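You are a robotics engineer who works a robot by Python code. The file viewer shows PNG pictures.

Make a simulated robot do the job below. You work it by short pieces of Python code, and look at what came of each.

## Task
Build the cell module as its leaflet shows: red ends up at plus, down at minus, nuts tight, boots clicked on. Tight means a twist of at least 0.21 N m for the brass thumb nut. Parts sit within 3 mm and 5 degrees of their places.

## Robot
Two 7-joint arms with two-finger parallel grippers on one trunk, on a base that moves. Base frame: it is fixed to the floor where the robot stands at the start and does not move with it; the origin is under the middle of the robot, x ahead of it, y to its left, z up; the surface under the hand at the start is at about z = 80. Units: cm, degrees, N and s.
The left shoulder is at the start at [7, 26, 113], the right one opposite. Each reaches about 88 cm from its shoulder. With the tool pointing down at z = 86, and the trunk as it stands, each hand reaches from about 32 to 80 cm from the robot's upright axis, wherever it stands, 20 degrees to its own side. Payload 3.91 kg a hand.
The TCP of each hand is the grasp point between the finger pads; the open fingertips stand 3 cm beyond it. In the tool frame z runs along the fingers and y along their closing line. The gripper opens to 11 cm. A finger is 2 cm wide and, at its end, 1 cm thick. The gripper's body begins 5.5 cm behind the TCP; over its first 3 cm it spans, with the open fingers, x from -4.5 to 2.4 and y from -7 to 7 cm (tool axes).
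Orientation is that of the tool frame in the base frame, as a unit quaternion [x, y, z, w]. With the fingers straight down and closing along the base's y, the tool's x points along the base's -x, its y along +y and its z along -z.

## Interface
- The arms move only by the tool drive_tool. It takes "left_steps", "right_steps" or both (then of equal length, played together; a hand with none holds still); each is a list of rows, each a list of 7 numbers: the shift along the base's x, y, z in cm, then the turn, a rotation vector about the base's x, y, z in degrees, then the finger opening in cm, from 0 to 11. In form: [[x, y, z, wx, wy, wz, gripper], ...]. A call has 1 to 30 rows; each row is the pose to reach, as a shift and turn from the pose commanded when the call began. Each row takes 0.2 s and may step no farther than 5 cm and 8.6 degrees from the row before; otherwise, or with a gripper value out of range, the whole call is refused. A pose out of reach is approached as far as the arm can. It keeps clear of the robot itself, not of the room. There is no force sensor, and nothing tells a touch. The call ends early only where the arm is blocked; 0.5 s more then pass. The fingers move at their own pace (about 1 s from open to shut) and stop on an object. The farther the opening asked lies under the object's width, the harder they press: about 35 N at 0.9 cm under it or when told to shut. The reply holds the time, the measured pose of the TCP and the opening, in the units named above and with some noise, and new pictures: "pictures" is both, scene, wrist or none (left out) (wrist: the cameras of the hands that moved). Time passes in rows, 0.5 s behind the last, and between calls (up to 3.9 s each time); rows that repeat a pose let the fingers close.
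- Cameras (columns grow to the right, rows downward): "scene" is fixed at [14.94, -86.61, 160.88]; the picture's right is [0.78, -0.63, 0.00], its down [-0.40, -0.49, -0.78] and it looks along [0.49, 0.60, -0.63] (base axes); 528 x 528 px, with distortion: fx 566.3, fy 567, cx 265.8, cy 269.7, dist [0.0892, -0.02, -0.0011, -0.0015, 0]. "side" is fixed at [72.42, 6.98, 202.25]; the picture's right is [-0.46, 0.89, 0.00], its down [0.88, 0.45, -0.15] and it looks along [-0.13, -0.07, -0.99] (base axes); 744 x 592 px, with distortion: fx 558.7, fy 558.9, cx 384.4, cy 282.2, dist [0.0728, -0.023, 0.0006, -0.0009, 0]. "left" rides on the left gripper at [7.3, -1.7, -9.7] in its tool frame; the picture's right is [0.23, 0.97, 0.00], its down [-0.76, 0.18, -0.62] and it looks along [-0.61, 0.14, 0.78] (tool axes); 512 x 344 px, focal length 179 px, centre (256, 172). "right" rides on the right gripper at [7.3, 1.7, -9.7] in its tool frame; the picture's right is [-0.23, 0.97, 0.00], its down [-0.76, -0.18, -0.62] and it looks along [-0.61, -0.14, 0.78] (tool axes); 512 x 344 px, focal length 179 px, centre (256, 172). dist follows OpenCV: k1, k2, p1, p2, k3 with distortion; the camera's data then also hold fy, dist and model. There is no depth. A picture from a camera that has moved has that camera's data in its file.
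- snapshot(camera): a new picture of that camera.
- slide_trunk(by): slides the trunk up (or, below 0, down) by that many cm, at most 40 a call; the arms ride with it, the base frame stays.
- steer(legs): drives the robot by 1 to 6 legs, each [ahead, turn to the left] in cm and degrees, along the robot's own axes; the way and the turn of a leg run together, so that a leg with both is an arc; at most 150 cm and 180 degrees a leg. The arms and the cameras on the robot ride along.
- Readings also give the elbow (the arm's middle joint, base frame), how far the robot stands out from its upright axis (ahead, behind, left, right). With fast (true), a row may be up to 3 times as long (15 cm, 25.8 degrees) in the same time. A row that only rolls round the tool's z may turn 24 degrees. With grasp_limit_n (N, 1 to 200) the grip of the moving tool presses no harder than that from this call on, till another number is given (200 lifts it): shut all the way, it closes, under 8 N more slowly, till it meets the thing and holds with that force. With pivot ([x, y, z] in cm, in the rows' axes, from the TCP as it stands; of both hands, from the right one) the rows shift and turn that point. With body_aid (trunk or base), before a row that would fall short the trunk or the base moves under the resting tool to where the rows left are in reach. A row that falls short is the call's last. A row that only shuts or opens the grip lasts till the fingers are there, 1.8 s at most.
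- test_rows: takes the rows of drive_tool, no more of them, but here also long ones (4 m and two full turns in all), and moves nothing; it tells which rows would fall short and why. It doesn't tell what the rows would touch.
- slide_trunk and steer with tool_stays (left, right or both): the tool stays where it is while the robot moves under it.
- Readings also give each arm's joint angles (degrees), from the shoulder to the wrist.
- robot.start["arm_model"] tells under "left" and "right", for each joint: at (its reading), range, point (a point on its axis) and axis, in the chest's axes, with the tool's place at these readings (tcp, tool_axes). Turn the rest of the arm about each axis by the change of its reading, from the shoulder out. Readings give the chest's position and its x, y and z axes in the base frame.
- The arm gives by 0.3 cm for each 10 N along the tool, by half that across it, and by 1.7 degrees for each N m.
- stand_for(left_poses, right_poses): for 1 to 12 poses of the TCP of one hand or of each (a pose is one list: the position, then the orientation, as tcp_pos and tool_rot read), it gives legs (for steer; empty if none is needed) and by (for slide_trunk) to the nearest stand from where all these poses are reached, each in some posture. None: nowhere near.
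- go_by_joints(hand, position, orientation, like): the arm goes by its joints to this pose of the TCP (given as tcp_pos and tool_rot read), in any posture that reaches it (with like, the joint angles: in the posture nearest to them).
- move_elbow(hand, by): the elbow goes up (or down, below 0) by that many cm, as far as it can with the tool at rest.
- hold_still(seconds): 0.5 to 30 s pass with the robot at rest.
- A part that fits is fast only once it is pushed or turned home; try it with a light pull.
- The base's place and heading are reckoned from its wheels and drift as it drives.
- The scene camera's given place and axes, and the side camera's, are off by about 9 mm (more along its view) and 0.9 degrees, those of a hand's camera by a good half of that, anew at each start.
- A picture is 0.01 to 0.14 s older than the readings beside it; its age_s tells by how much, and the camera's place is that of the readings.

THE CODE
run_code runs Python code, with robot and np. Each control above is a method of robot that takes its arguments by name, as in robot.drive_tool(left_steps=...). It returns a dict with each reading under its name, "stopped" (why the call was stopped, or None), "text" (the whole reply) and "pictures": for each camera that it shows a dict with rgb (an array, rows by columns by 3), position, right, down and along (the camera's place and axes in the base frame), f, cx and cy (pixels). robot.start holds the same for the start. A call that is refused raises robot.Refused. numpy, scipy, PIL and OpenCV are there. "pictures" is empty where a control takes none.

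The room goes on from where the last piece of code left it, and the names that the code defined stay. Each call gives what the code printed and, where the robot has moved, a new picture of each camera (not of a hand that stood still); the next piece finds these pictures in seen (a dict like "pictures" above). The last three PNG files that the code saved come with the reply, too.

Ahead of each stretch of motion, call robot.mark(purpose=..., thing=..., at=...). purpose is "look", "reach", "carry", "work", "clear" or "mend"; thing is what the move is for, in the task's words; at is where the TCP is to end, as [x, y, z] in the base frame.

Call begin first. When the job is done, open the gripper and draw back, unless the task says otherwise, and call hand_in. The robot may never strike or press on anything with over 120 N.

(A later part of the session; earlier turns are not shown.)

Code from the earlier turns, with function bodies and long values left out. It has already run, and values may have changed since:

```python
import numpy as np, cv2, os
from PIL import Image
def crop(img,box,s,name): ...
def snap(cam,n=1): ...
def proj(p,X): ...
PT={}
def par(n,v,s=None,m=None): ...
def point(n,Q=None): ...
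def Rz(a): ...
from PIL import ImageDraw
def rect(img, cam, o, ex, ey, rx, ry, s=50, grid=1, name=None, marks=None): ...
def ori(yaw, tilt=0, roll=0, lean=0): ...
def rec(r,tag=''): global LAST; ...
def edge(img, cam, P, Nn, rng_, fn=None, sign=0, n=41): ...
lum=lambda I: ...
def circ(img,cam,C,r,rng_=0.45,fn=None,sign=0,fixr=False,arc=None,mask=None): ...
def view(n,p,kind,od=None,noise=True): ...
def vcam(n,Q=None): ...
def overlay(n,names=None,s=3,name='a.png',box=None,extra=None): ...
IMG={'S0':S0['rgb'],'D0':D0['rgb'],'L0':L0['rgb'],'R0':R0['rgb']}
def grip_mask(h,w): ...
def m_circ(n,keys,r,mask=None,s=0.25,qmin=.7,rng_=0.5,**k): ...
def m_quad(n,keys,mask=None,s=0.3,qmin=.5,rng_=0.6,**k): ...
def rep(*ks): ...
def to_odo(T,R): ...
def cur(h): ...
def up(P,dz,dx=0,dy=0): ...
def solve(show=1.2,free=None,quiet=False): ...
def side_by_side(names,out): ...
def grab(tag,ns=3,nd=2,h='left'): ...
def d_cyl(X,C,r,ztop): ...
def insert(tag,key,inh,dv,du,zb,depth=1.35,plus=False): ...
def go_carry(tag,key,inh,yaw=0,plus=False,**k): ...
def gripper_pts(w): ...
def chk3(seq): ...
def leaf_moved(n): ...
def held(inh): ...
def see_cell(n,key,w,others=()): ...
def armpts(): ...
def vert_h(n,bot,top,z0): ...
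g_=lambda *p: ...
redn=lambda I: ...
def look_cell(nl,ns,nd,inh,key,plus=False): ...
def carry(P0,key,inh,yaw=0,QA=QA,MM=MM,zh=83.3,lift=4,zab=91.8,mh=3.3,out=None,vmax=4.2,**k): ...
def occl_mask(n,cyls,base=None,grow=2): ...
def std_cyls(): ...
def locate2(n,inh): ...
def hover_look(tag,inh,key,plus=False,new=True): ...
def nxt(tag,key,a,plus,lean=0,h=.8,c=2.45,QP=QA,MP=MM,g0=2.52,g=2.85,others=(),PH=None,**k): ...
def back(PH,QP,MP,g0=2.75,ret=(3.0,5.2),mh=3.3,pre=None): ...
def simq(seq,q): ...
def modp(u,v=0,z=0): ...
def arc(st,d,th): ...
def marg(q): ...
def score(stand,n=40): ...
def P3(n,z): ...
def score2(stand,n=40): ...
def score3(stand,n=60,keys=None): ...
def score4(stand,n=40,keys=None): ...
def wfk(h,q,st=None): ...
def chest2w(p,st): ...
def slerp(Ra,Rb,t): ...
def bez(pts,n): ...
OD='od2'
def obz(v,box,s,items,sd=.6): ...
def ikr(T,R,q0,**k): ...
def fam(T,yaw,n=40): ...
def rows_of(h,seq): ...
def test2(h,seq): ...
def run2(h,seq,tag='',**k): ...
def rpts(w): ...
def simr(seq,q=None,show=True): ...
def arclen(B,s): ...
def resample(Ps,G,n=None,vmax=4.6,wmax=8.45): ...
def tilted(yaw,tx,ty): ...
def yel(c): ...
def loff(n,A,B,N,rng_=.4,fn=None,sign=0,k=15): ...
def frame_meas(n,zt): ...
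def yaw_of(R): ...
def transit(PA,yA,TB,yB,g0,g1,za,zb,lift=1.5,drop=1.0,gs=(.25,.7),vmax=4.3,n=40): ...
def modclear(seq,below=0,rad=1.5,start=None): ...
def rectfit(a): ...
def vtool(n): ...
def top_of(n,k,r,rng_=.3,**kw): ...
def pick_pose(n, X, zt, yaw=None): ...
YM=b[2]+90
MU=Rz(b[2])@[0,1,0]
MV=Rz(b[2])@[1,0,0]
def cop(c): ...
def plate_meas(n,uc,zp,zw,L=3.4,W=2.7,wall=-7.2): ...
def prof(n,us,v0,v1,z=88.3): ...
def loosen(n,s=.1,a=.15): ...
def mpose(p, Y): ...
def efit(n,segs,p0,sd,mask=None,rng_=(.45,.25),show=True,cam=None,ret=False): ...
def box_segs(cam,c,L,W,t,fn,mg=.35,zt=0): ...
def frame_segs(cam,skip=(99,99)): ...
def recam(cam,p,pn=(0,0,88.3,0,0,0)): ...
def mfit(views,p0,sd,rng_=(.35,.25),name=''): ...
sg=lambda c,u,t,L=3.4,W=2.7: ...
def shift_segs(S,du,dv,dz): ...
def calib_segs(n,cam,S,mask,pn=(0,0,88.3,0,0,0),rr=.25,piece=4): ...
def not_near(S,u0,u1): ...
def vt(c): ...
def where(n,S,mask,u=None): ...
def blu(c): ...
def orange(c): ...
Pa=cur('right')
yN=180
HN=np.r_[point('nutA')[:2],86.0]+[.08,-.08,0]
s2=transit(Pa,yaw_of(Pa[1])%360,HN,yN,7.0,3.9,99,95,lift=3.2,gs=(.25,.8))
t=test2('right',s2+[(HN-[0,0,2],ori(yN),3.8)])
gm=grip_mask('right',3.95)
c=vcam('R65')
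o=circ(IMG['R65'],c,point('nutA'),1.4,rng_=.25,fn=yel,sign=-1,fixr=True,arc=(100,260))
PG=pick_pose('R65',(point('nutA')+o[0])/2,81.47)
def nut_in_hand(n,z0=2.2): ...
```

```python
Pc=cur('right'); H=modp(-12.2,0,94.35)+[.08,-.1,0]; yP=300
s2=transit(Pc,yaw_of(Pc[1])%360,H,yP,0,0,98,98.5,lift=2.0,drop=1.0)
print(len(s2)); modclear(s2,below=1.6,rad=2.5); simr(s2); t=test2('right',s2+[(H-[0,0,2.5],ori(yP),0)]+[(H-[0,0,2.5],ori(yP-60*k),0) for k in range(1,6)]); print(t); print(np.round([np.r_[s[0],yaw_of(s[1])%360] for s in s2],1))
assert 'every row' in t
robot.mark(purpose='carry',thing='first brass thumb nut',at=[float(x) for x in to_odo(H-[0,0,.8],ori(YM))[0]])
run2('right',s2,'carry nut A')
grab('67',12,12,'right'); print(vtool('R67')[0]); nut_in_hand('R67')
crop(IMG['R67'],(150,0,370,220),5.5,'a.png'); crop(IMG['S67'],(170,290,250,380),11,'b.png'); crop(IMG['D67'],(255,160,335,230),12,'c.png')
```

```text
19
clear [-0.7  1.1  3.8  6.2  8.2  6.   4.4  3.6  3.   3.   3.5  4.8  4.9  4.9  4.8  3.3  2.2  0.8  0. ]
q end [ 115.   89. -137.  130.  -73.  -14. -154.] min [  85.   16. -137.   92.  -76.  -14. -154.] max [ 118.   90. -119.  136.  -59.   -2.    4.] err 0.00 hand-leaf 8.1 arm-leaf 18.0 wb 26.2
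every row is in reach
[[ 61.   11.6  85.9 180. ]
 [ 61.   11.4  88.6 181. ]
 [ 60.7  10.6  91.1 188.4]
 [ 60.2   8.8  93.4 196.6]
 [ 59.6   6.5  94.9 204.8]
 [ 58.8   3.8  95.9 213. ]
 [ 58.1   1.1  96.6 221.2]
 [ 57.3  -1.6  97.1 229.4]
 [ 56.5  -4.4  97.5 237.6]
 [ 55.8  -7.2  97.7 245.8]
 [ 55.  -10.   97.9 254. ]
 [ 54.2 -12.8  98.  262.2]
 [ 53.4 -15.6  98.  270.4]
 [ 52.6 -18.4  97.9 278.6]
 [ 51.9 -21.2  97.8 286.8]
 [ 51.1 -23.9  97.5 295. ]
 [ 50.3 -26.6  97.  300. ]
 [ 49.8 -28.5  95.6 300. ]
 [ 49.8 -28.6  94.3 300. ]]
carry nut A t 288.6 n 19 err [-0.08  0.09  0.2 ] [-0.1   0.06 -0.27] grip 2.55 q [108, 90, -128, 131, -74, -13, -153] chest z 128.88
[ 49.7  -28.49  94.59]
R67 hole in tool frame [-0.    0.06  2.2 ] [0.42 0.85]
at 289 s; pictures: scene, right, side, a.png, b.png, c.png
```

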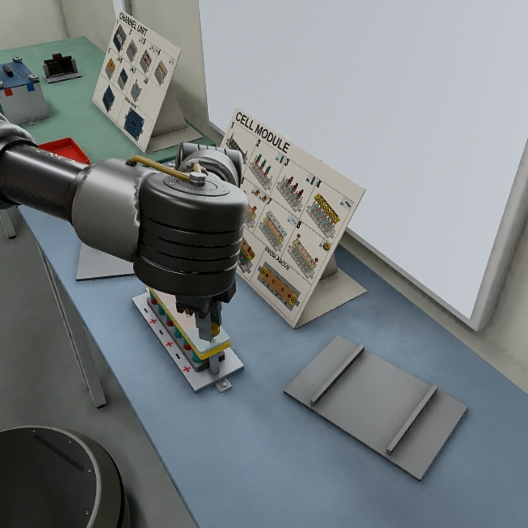

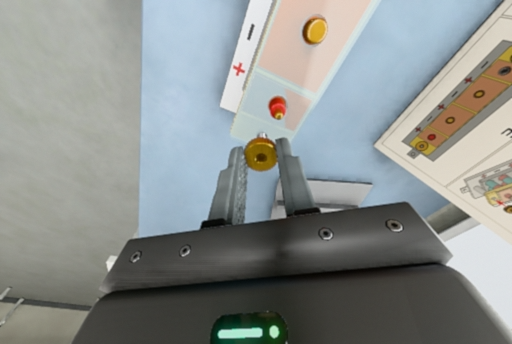

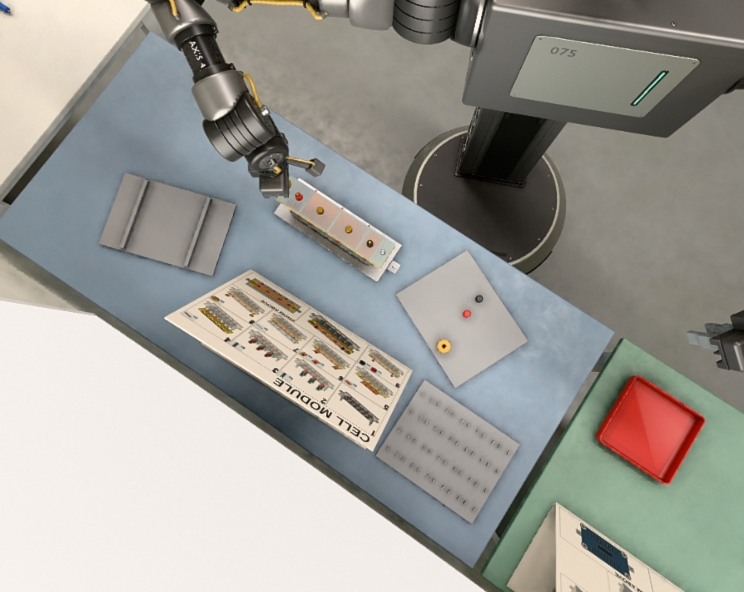

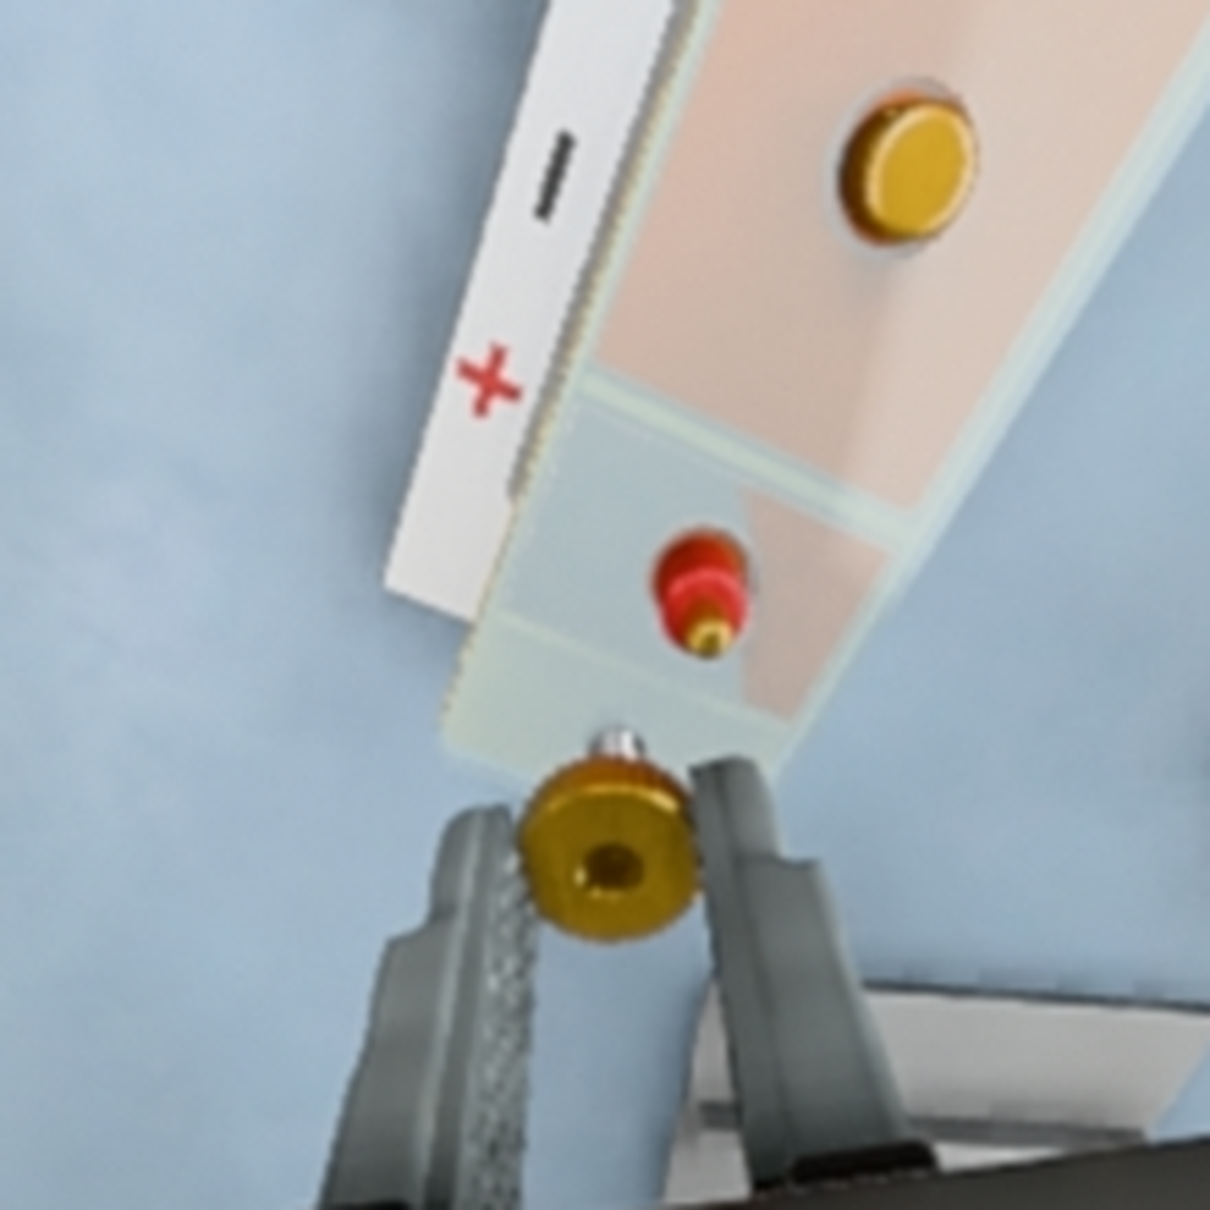

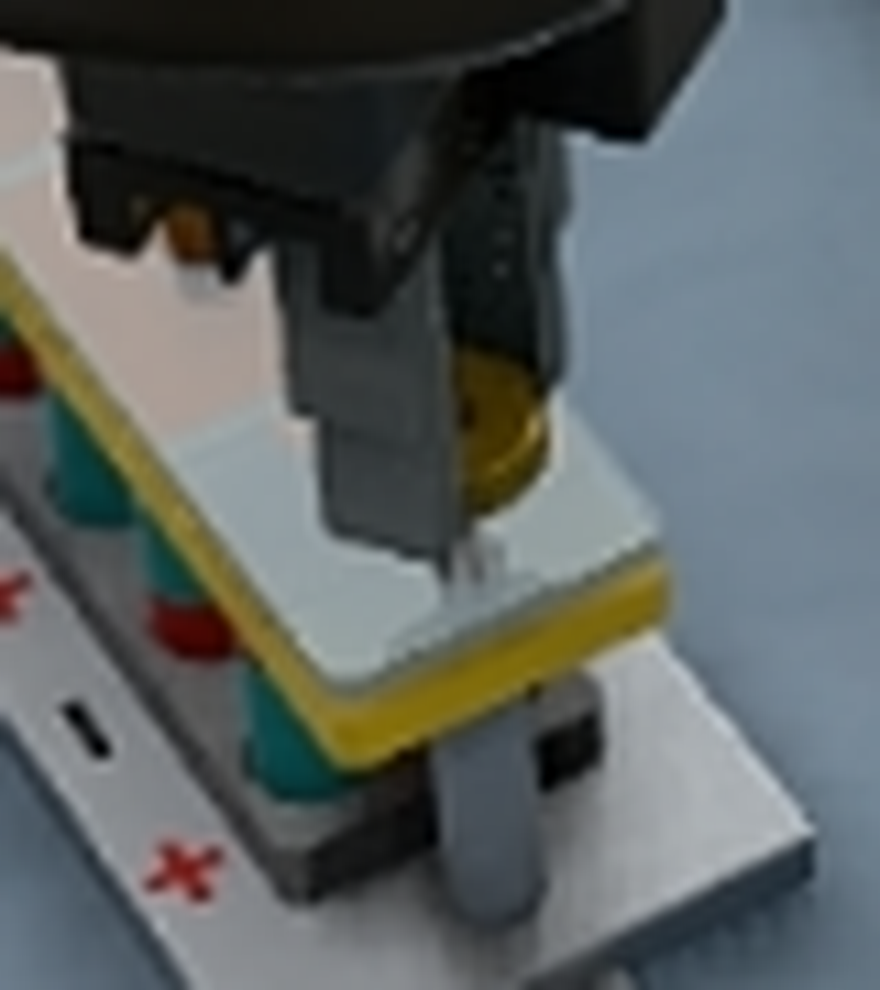

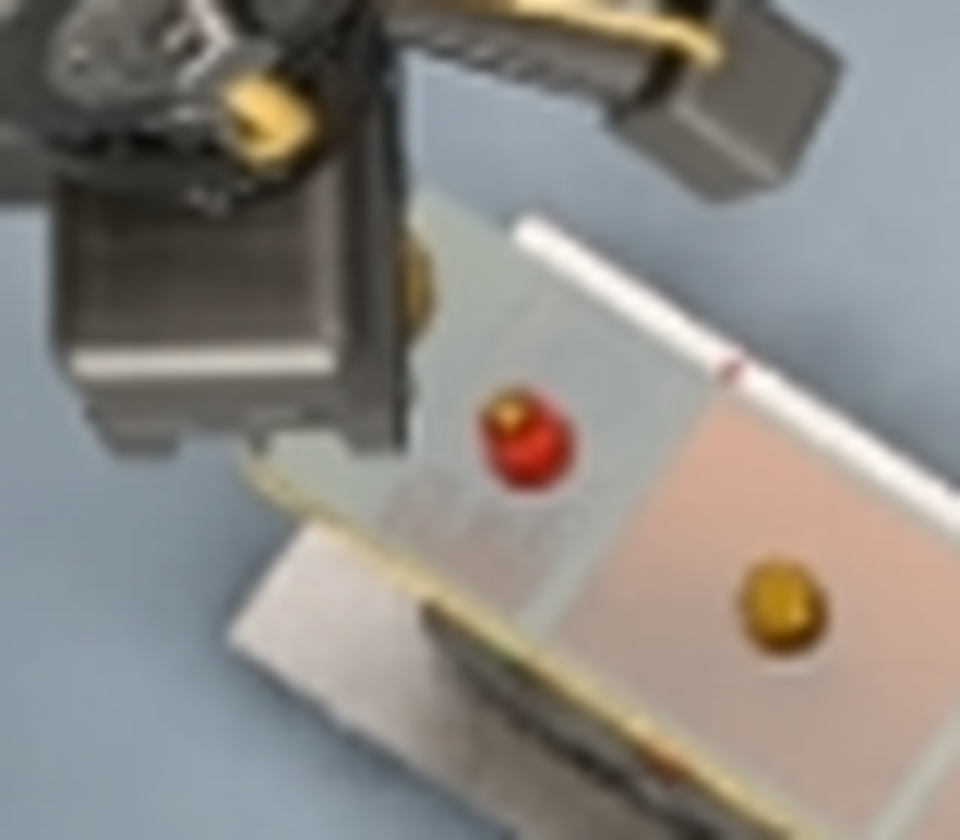

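```python
print(PT['plus0'],PT['post0top'],PT['nutA'])
def addpt(n,X,sd=.3):
    par('X_'+n,np.array(X,float),[sd]*3); PT[n]=(lambda Q,k='X_'+n:Q[k])
for n,u,z in (('P0',-12.2,90.15),('P1',12.2,90.15),('kA',-3.6,89.92),('kB',3.65,89.92),('sR',-9.03,90.9),('sK',9.05,90.9)): addpt(n,modp(u,0,z))
def mark_c(n,k,half=.75,s=30,mask=None):
    X=point(k); cam=vcam(n); uv=proj(cam,[X+a*MU*half+c*MV*half for a in (-1,1) for c in (-1,1)])
    if (uv<3).any() or (uv[:,0]>508).any(): return None
    if mask is not None and (mask(uv)==0).any(): return None
    im=rect(IMG[n],cam,X,MU,MV,(-half,half),(-half,half),s=s,grid=0).astype(float)
    w=(im[...,0]-im[...,1]) if k.startswith('plus') else -im.mean(2); w=w-np.median(w); w=np.clip(w-.4*w.max(),0,None)
    g=np.arange(-half,half,1/s); du=(w.sum(0)@g)/w.sum(); dv=(w.sum(1)@g)/w.sum()
    return X+du*MU+dv*MV,(round(du,2),round(dv,2))
ims=[]
for n in ('R41','R46','R67'):
    for k in ('plus0','min1','plus2'):
        print(n,k,(mark_c(n,k) or [0,None])[1])
for n,ks in (('R41',['P0']),('R42',['P0']),('R46',['P0']),('R48',['P0','P1','kA']),('R49',['P0','P1','kA']),('R51',['P1','kA','kB']),('R54',['P1','kA','kB']),('R56',['P0','P1','kA','kB']),('R58',['P0','P1','kA','kB']),('R67',['kA','sR'])):
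    for k in ks:
        r_={'P':.33,'k':.57,'s':.25}[k[0]]; o=circ(IMG[n],vcam(n),point(k),r_,rng_=.3); 
        a=rect(IMG[n],vcam(n),point(k),MU,MV,(-1,1),(-1,1),s=80,grid=0,name='t.png',marks=[tuple((o[0]-point(k))@np.c_[MU,MV])+(o[1],)]); im=Image.fromarray(a); ImageDraw.Draw(im).text((2,2),n+k,fill=(255,0,255)); ims.append(np.array(im))
while len(ims)%8: ims.append(ims[0]*0)
Image.fromarray(np.vstack([np.hstack(ims[i:i+8]) for i in range(0,len(ims),8)])).save('a.png'); os.remove('t.png')
```

```text
<function <lambda> at 0x7f602ed4b240> <function <lambda> at 0x7f602ed4bec0> <function gpoint.<locals>.<lambda> at 0x7f602ed744a0>
R41 plus0 (np.float64(-0.09), np.float64(-0.09))
R41 min1 (np.float64(-0.01), np.float64(0.22))
R41 plus2 (np.float64(-0.06), np.float64(-0.03))
R46 plus0 (np.float64(0.03), np.float64(0.01))
R46 min1 (np.float64(0.01), np.float64(0.29))
R46 plus2 (np.float64(0.07), np.float64(0.06))
R67 plus0 (np.float64(-0.08), np.float64(0.13))
R67 min1 (np.float64(-0.06), np.float64(0.16))
R67 plus2 None
at 289 s; pictures: a.png
```

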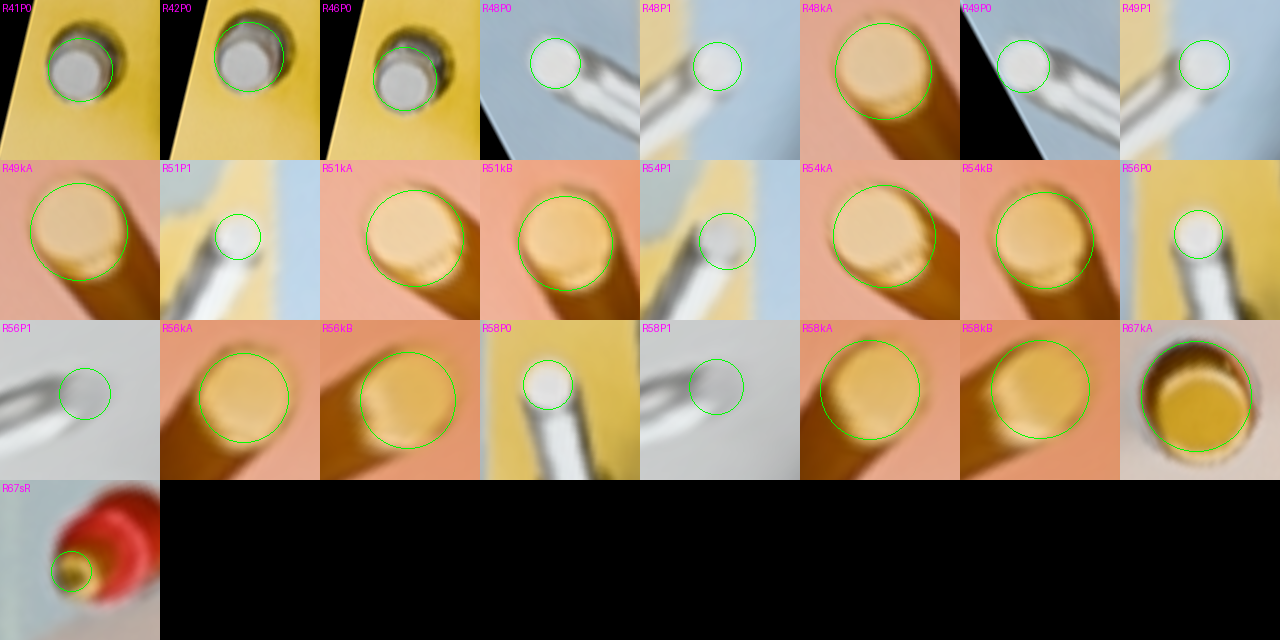

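```python
def nut_axis(n,h=None):
    Tv,Rv=vtool(n); h=np.array([-.02,.055,2.2]) if h is None else h
    return [np.round((Tv+Rv@(h+[0,0,dz])-modp(0,0,0))@np.c_[MU,MV,[0,0,1]],3) for dz in (0,1.6)]
print(nut_axis('R67'),(vcam('R67')['position']-modp(0,0,0))@np.c_[MU,MV,[0,0,1]])
a1=rect(IMG['R67'],vcam('R67'),modp(0,0,88.75),MU,MV,(-14.5,-7.5),(-3.5,3.5),s=110,grid=.5,marks=[(-12.2,0,.4),(-12.2,0,.5),(-9,0,.6)])
a2=rect(IMG['S67'],vcam('S67'),modp(0,0,92.35),MU,MV,(-17.5,-10.5),(-3.5,3.5),s=110,grid=.5,marks=[(-12.2,0,1.4)])
Image.fromarray(np.hstack([a1,a2])).save('a.png')
print('cover edges',loff('R67',modp(-9,2.96,88.75),modp(-3,2.96,88.75),MV,.3,blu,1),loff('R67',modp(-12.5,2.96,88.75),modp(-10,2.96,88.75),MV,.3,blu,1))
print('plate A',loff('R67',modp(-6.5,2.7,88.42),modp(-3,2.7,88.42),MV,.3,cop,-1),loff('R67',modp(-6.5,-2.7,88.42),modp(-3,-2.7,88.42),MV,.3,cop,1),loff('R67',modp(-7,-2.3,88.42),modp(-7,2.3,88.42),MU,.3,cop,1))
```

```text
[array([-12.2 ,   0.06,  92.39]), array([-12.2 ,   0.06,  90.79])] [ -4.84  -3.38 104.27]
cover edges (-0.226, 0.13) (0.018, 0.13)
plate A (0.131, 0.01) (0.209, 0.01) (0.068, 0.01)
at 289 s; pictures: a.png
```

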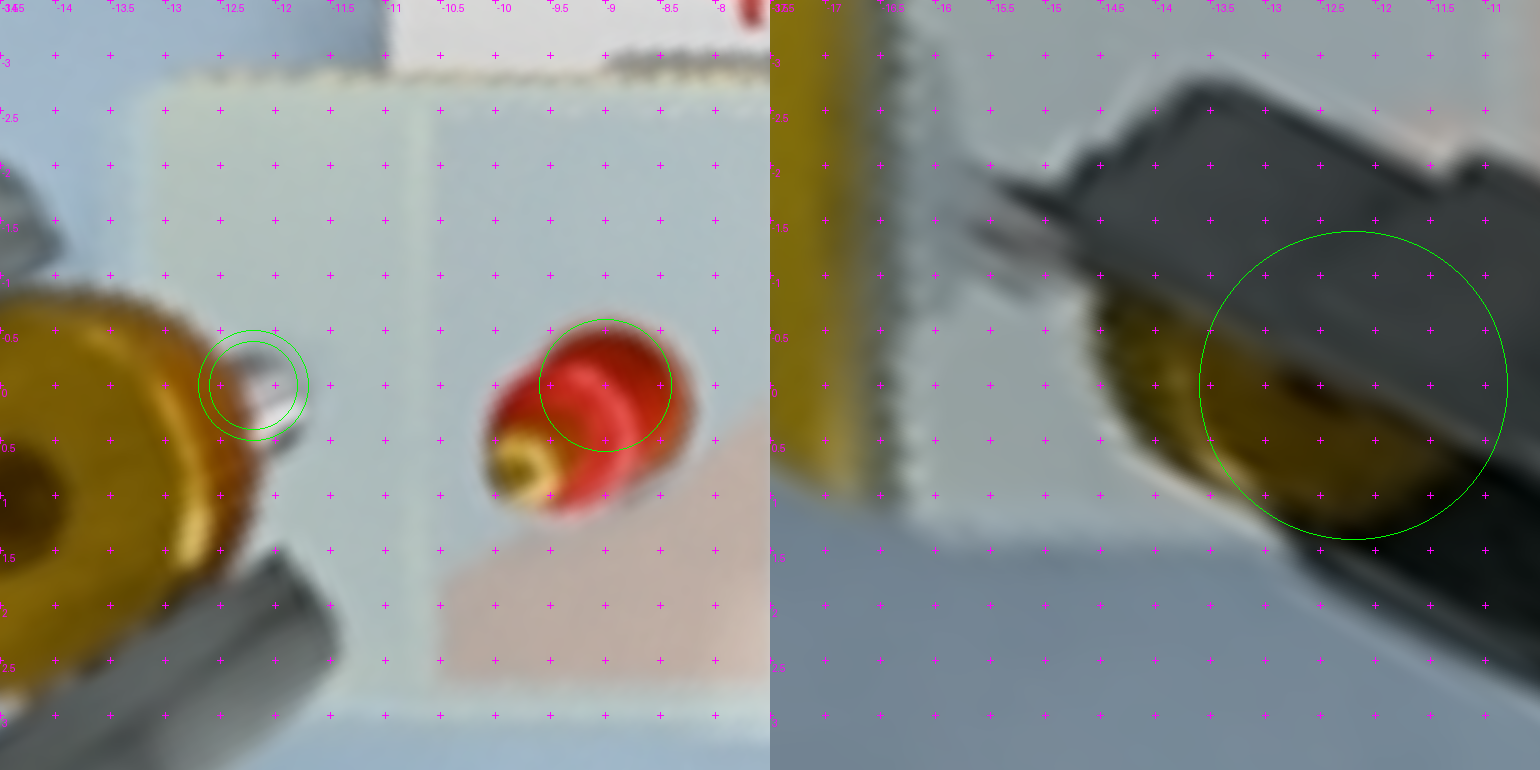

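```python
Pc=cur('right'); Pa=(Pc[0]+.10*MV-.01*MU,Pc[1])
run2('right',[up(Pa,dz)+(0,) for dz in (-.15,-.4,-.65,-.9,-1.1)],'nut on post')
grab('68',8,0,'right'); print(nut_axis('R68')); nut_in_hand('R68')
def modz(n,u0=-1):
    # shift and scale of the scene in a hand picture, from plate edges
    print(n,'plate',loff(n,modp(u0*6.5,2.7,88.42),modp(u0*3,2.7,88.42),MV,.35,cop,-1),loff(n,modp(u0*6.5,-2.7,88.42),modp(u0*3,-2.7,88.42),MV,.35,cop,1),loff(n,modp(u0*7,-2.3,88.42),modp(u0*7,2.3,88.42),MU,.35,cop,-u0))
modz('R68')
crop(IMG['R67'],(205,70,315,190),6,'z0.png'); crop(IMG['R68'],(205,70,315,190),6,'z1.png'); side_by_side(['z0.png','z1.png'],'a.png')
crop(IMG['S67'],(190,310,240,365),12,'z0.png'); crop(IMG['S68'],(190,310,240,365),12,'z1.png'); side_by_side(['z0.png','z1.png'],'b.png')
```

```text
nut on post t 289.9 n 5 err [-0.19  0.11  0.03] [-0.16 -0.04 -0.27] grip 2.55 q [106, 89, -130, 130, -71, -15, -154] chest z 128.88
[array([-12.19,   0.08,  91.21]), array([-12.2 ,   0.09,  89.61])]
R68 hole in tool frame [0.   0.06 2.2 ] [0.42 0.81]
R68 plate (0.069, 0.01) (0.166, 0.02) (0.054, 0.0)
at 290 s; pictures: scene, right, side, a.png, b.png
```

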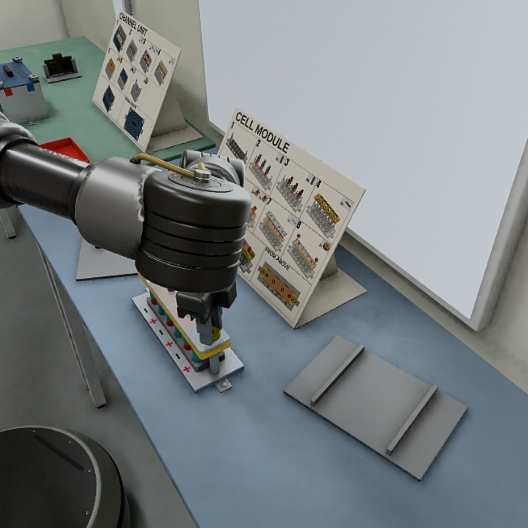

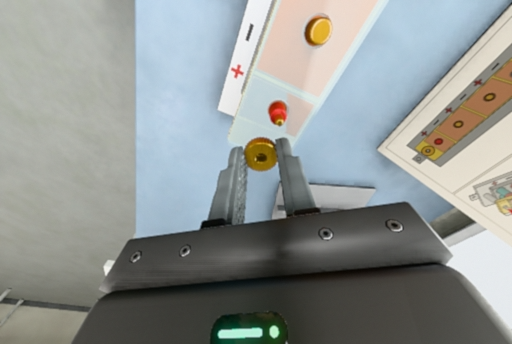

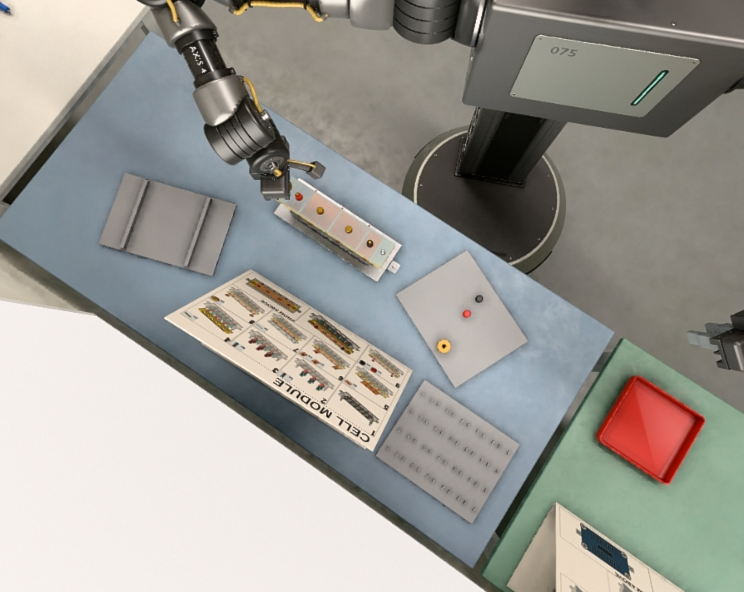

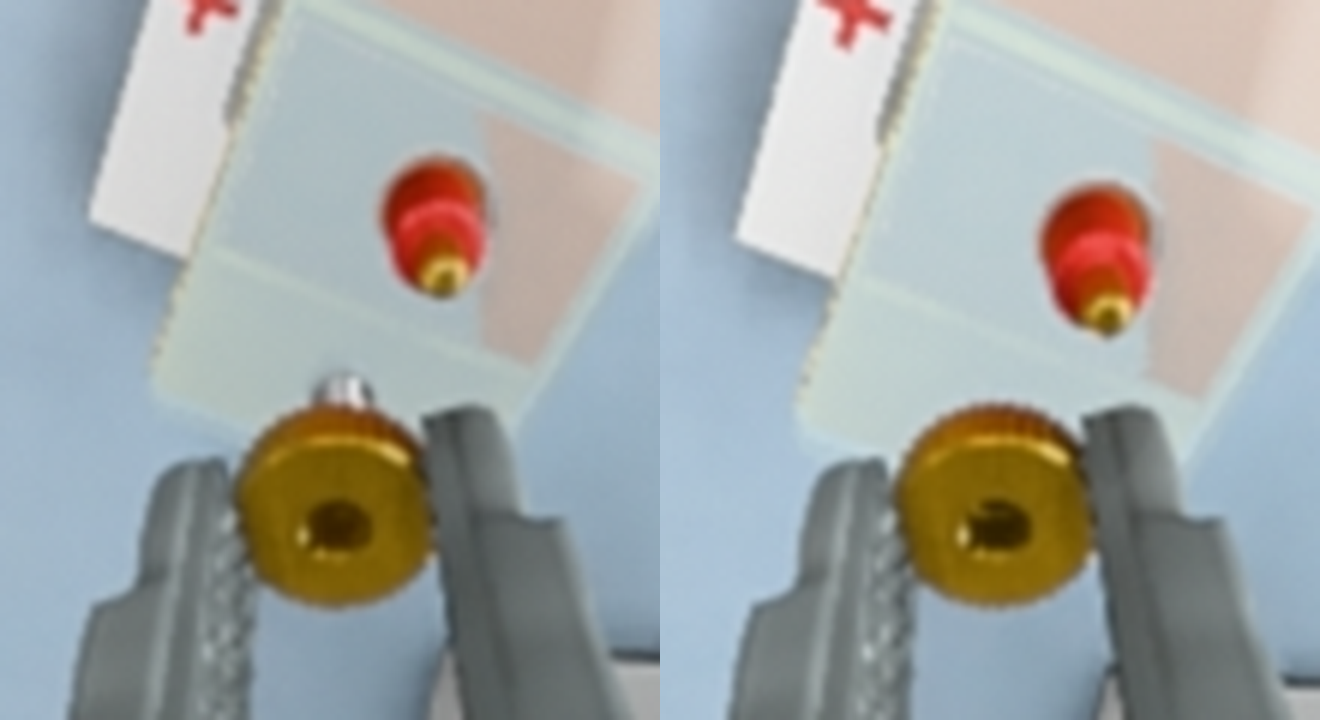

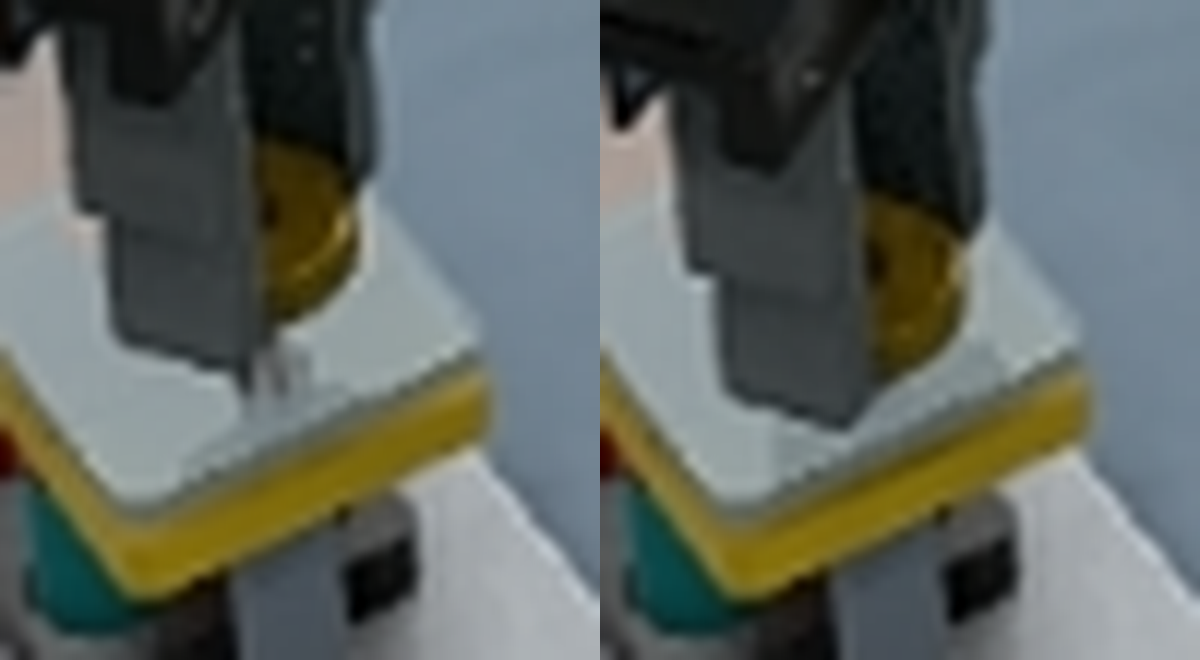

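```python
Pc=cur('right'); Pa=(Pc[0]+.03*MV-.02*MU,Pc[1])
run2('right',[up(Pa,dz)+(0,) for dz in (-.25,-.5,-.7)],'nut to thread')
grab('69',8,0,'right'); print(nut_axis('R69')); nut_in_hand('R69'); modz('R69')
crop(IMG['R68'],(205,70,315,190),6,'z0.png'); crop(IMG['R69'],(205,70,315,190),6,'z1.png'); side_by_side(['z0.png','z1.png'],'a.png')
crop(IMG['S68'],(190,310,240,365),12,'z0.png'); crop(IMG['S69'],(190,310,240,365),12,'z1.png'); side_by_side(['z0.png','z1.png'],'b.png'); print(LAST['text'])
```

```text
nut to thread t 290.8 n 3 err [-0.24  0.15  0.61] [-0.16 -0.04 -0.27] grip 2.55 q [105, 89, -130, 129, -70, -15, -155] chest z 129.0
[array([-12.1 ,   0.04,  91.07]), array([-12.1 ,   0.04,  89.47])]
R69 hole in tool frame [0.01 0.07 2.2 ] [0.41 0.96]
R69 plate (0.045, 0.01) (0.127, 0.01) (0.124, 0.01)
time_s: 290.8
left_tcp_pos: [43.51, 50.35, 111.88]
left_tool_rot: [0.903, 0.407, -0.078, 0.118]
left_grip_width: 2.56
left_joint angles: [123.4, 46.5, -123.1, 116.8, -61.4, 28.6, 12.2]
left_elbow: [23.75, 68.93, 142.8]
right_tcp_pos: [49.48, -29.05, 93.16]
right_tool_rot: [0.503, 0.864, -0.001, 0.001]
right_grip_width: 2.55
right_joint angles: [105.3, 88.6, -129.7, 129.2, -70.5, -14.9, -154.6]
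right_elbow: [37.99, -47.49, 127.72]
right joints allow a turn about the tool's z of: [320.0, -10.0]
trunk travel left (down, up): [-80.2, 13.8]
robot x, y, heading: [8.87, 10.43, 16.9]
stands out: [53.9, 28.4, 59.7, 70.7]
chest position: [8.67, 10.52, 129.0]
chest axes: [[0.9563, 0.2923, 0.0009], [-0.2923, 0.9563, -0.0012], [-0.0012, 0.0009, 1.0]]
at 291 s; pictures: scene, side, a.png, b.png
```

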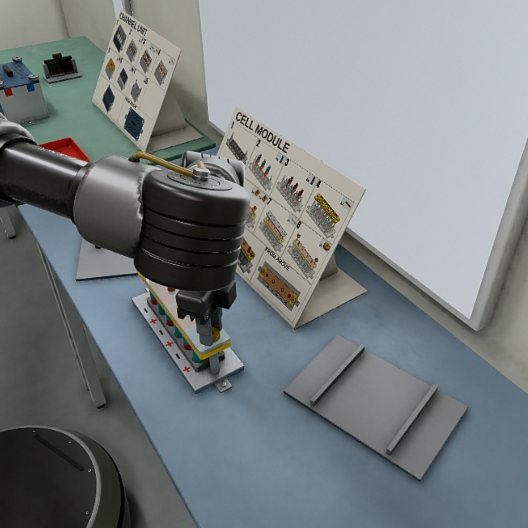

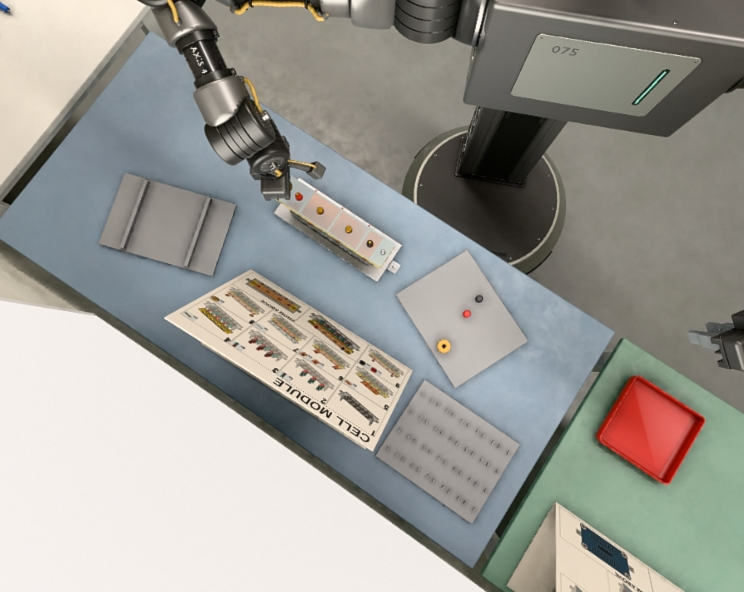

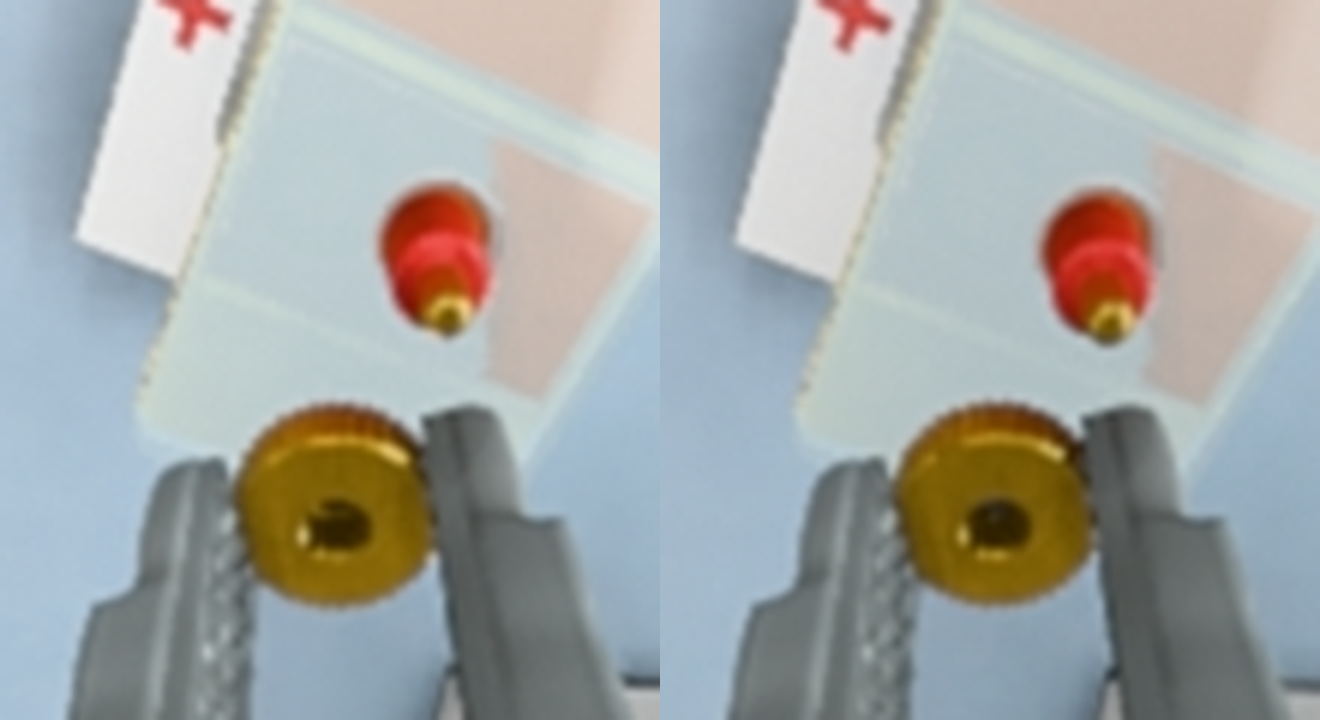

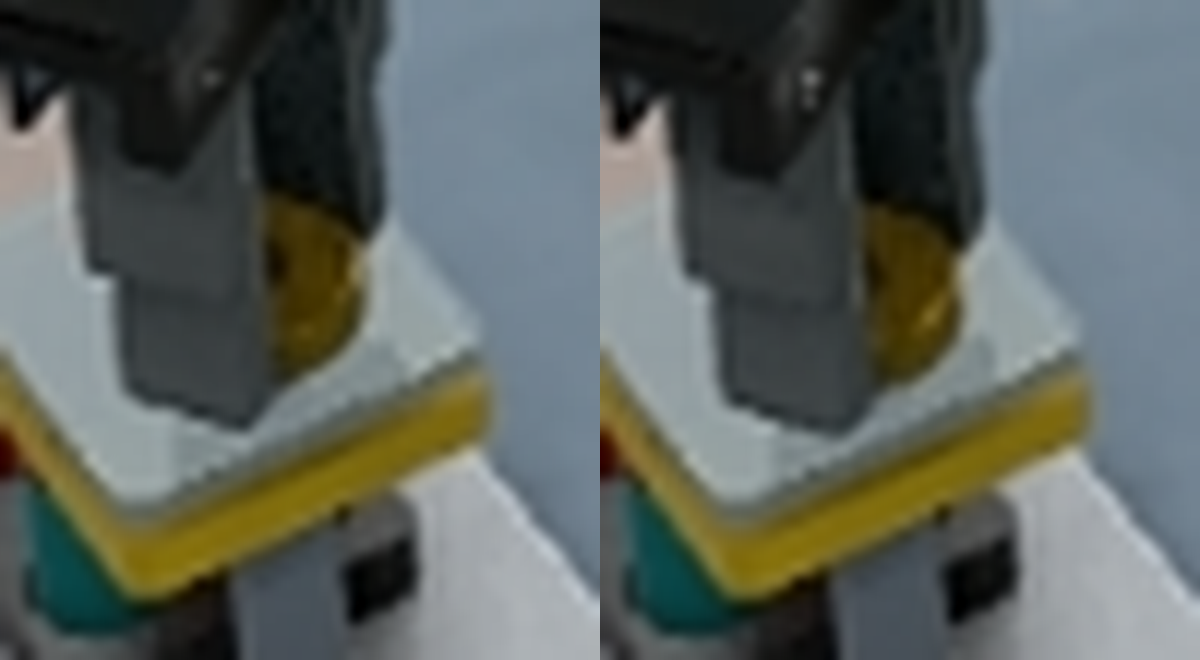

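```python
def roll_seq(P,y0,y1,g,dz=0,step=23.5,ease=True):
    n=int(np.ceil(abs(y1-y0)/step)); s=np.arange(1,n+1)/n
    return [(P[0]+[0,0,dz*t],Rz((y1-y0)*t)@P[1],g) for t in s]
Pa=up(cur('right'),.22); YAW=300
robot.mark(purpose='work',thing='first brass thumb nut',at=[float(x) for x in to_odo(*Pa)[0]])
seq=[(Pa[0],Rz(-6)@Pa[1],0)]+roll_seq((Pa[0],Rz(-6)@Pa[1]),294,-16,0)
print(test2('right',seq))
run2('right',seq,'stroke 1'); YAW=-16
grab('70',8,4,'right'); print(nut_axis('R70')); nut_in_hand('R70')
crop(IMG['R70'],(150,40,370,220),5.5,'a.png')
crop(IMG['S69'],(190,310,240,365),12,'z0.png'); crop(IMG['S70'],(190,310,240,365),12,'z1.png'); side_by_side(['z0.png','z1.png'],'b.png')
```

```text
every row is in reach
stroke 1 t 294.2 n 15 err [-0.29  0.26  0.35] [-0.11  0.02 -0.06] grip 2.55 q [84, 89, -109, 129, -70, -15, 161] chest z 129.27
[array([-12.13,  -0.08,  90.91]), array([-12.13,  -0.09,  89.31])]
R70 hole in tool frame [-0.01  0.04  2.2 ] [0.45 0.92]
at 294 s; pictures: scene, right, side, a.png, b.png
```

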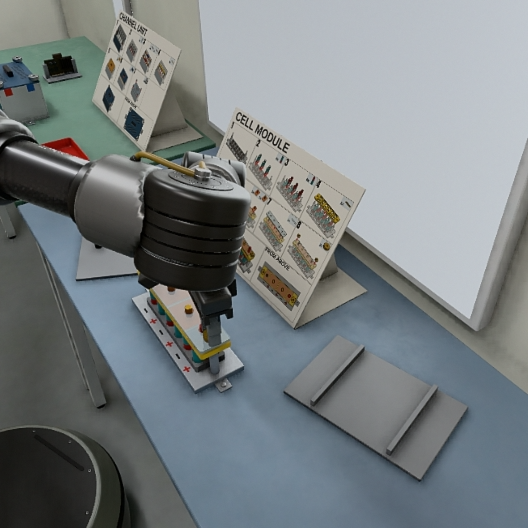

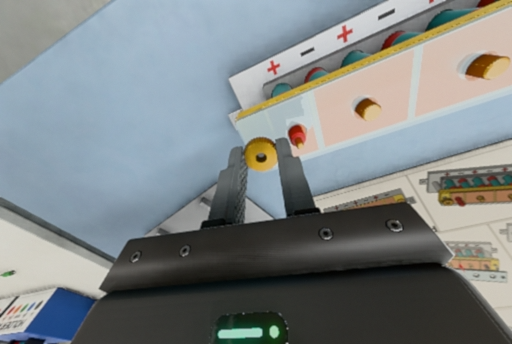

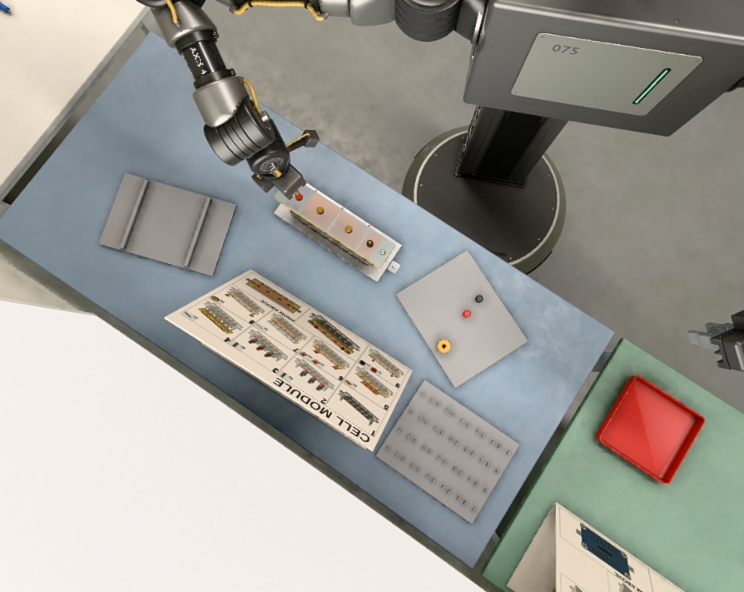

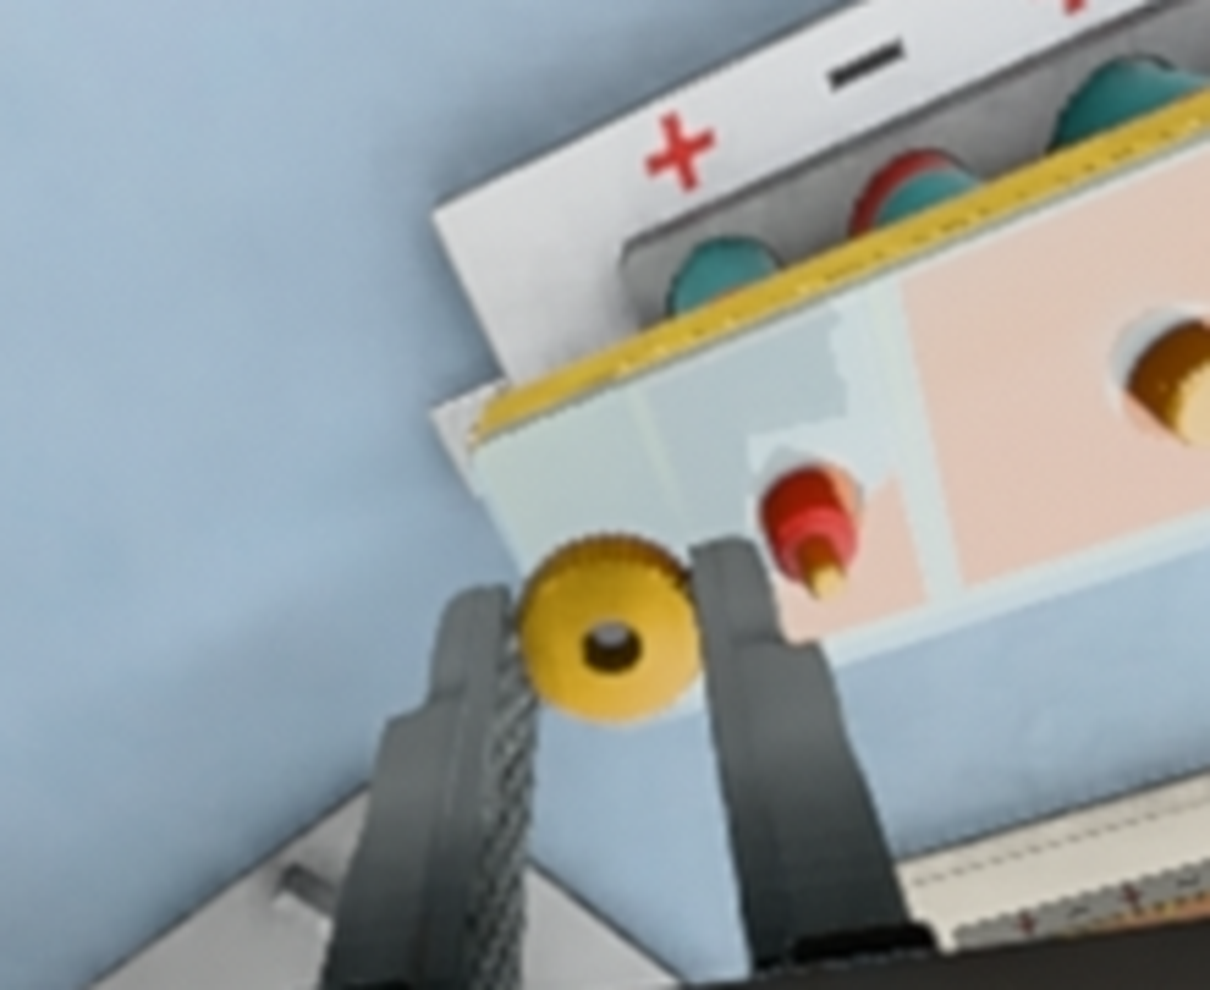

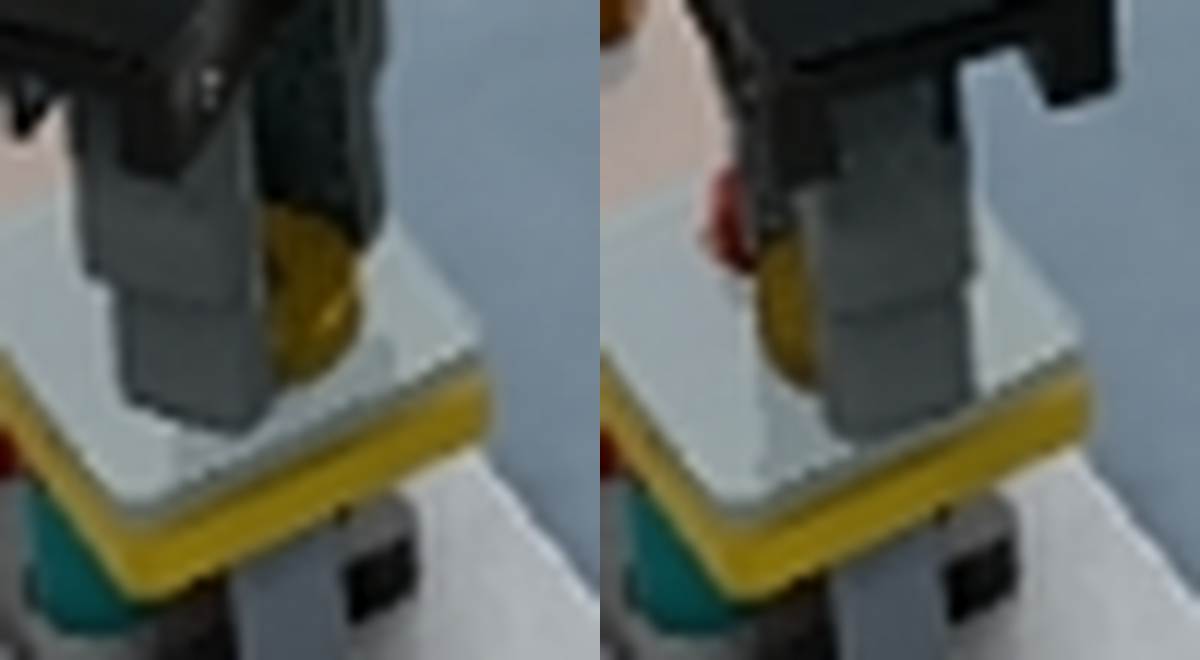

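```python
Pa=up(cur('right'),.32)
run2('right',[Pa+(0,),Pa+(3.25,)],'open nut')
view('R71',snap('right',8),'right',OD); print(nut_axis('R71')); nut_in_hand('R71')
def basefit(n,mask=None,show=True):
    cam=vcam(n); cu,cv_=(cam['position']-modp(0,0,0))@np.c_[MU,MV]; S=[]
    for k,(A,B_,N) in enumerate([([-6.6,-2.7,.12],[-.6,-2.7,.12],[0,-1,0]),([-6.6,2.7,.12],[-.6,2.7,.12],[0,1,0]),([-7,-2.3,.12],[-7,2.3,.12],[-1,0,0]),([-.2,-2.3,.12],[-.2,2.3,.12],[1,0,0]),
            ([.66,-2.67,.12],[6.6,-2.67,.12],[0,-1,0]),([.66,2.73,.12],[6.6,2.73,.12],[0,1,0]),([.26,-2.3,.12],[.26,2.3,.12],[-1,0,0]),([7.06,-2.3,.12],[7.06,2.3,.12],[1,0,0])]): S.append((A,B_,N,cop,-1))
    import io,contextlib
    with contextlib.redirect_stdout(io.StringIO()) as f_: p=mfit([(n,cam,S,mask)],[0,0,88.3,0,0,-.2],[.3,.3,.3,.12,.12,.3])
    c=recam(cam,p); 
    if show: print(n,'tip',vt(c),f_.getvalue()[:70])
    return c
for n in ('R69','R70','R71'): basefit(n,grip_mask('right',3.3))
crop(IMG['R70'],(205,90,315,190),6,'z0.png'); crop(IMG['R71'],(205,90,315,190),6,'z1.png'); side_by_side(['z0.png','z1.png'],'a.png')
```

```text
open nut t 295.0 n 2 err [-0.21  0.09 -0.02] [-0.11  0.02 -0.18] grip 3.23 q [84, 89, -109, 129, -71, -15, 161] chest z 129.36
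[array([-12.14,   0.15,  91.08]), array([-12.15,   0.15,  89.48])]
R71 hole in tool frame [0.15 0.11 2.2 ] [0.43 0.75]
R69 tip (array([-12.21,  -0.14,  90.46]), np.float64(215.88))  [0.092, 0.138, 88.107, 0.004, 0.002, -0.082, -0.061] sd [0.01, 0.03, 
R70 tip (array([-12.3 ,  -0.21,  90.19]), np.float64(259.91))  [0.119, 0.066, 88.215, 0.056, -0.039, 0.116, -0.386] sd [0.02, 0.02, 
R71 tip (array([-12.36,  -0.12,  90.29]), np.float64(259.79))  [0.167, 0.213, 88.286, 0.015, -0.026, 0.126, -0.384] sd [0.02, 0.02,
at 295 s; pictures: scene, right, side, a.png
```

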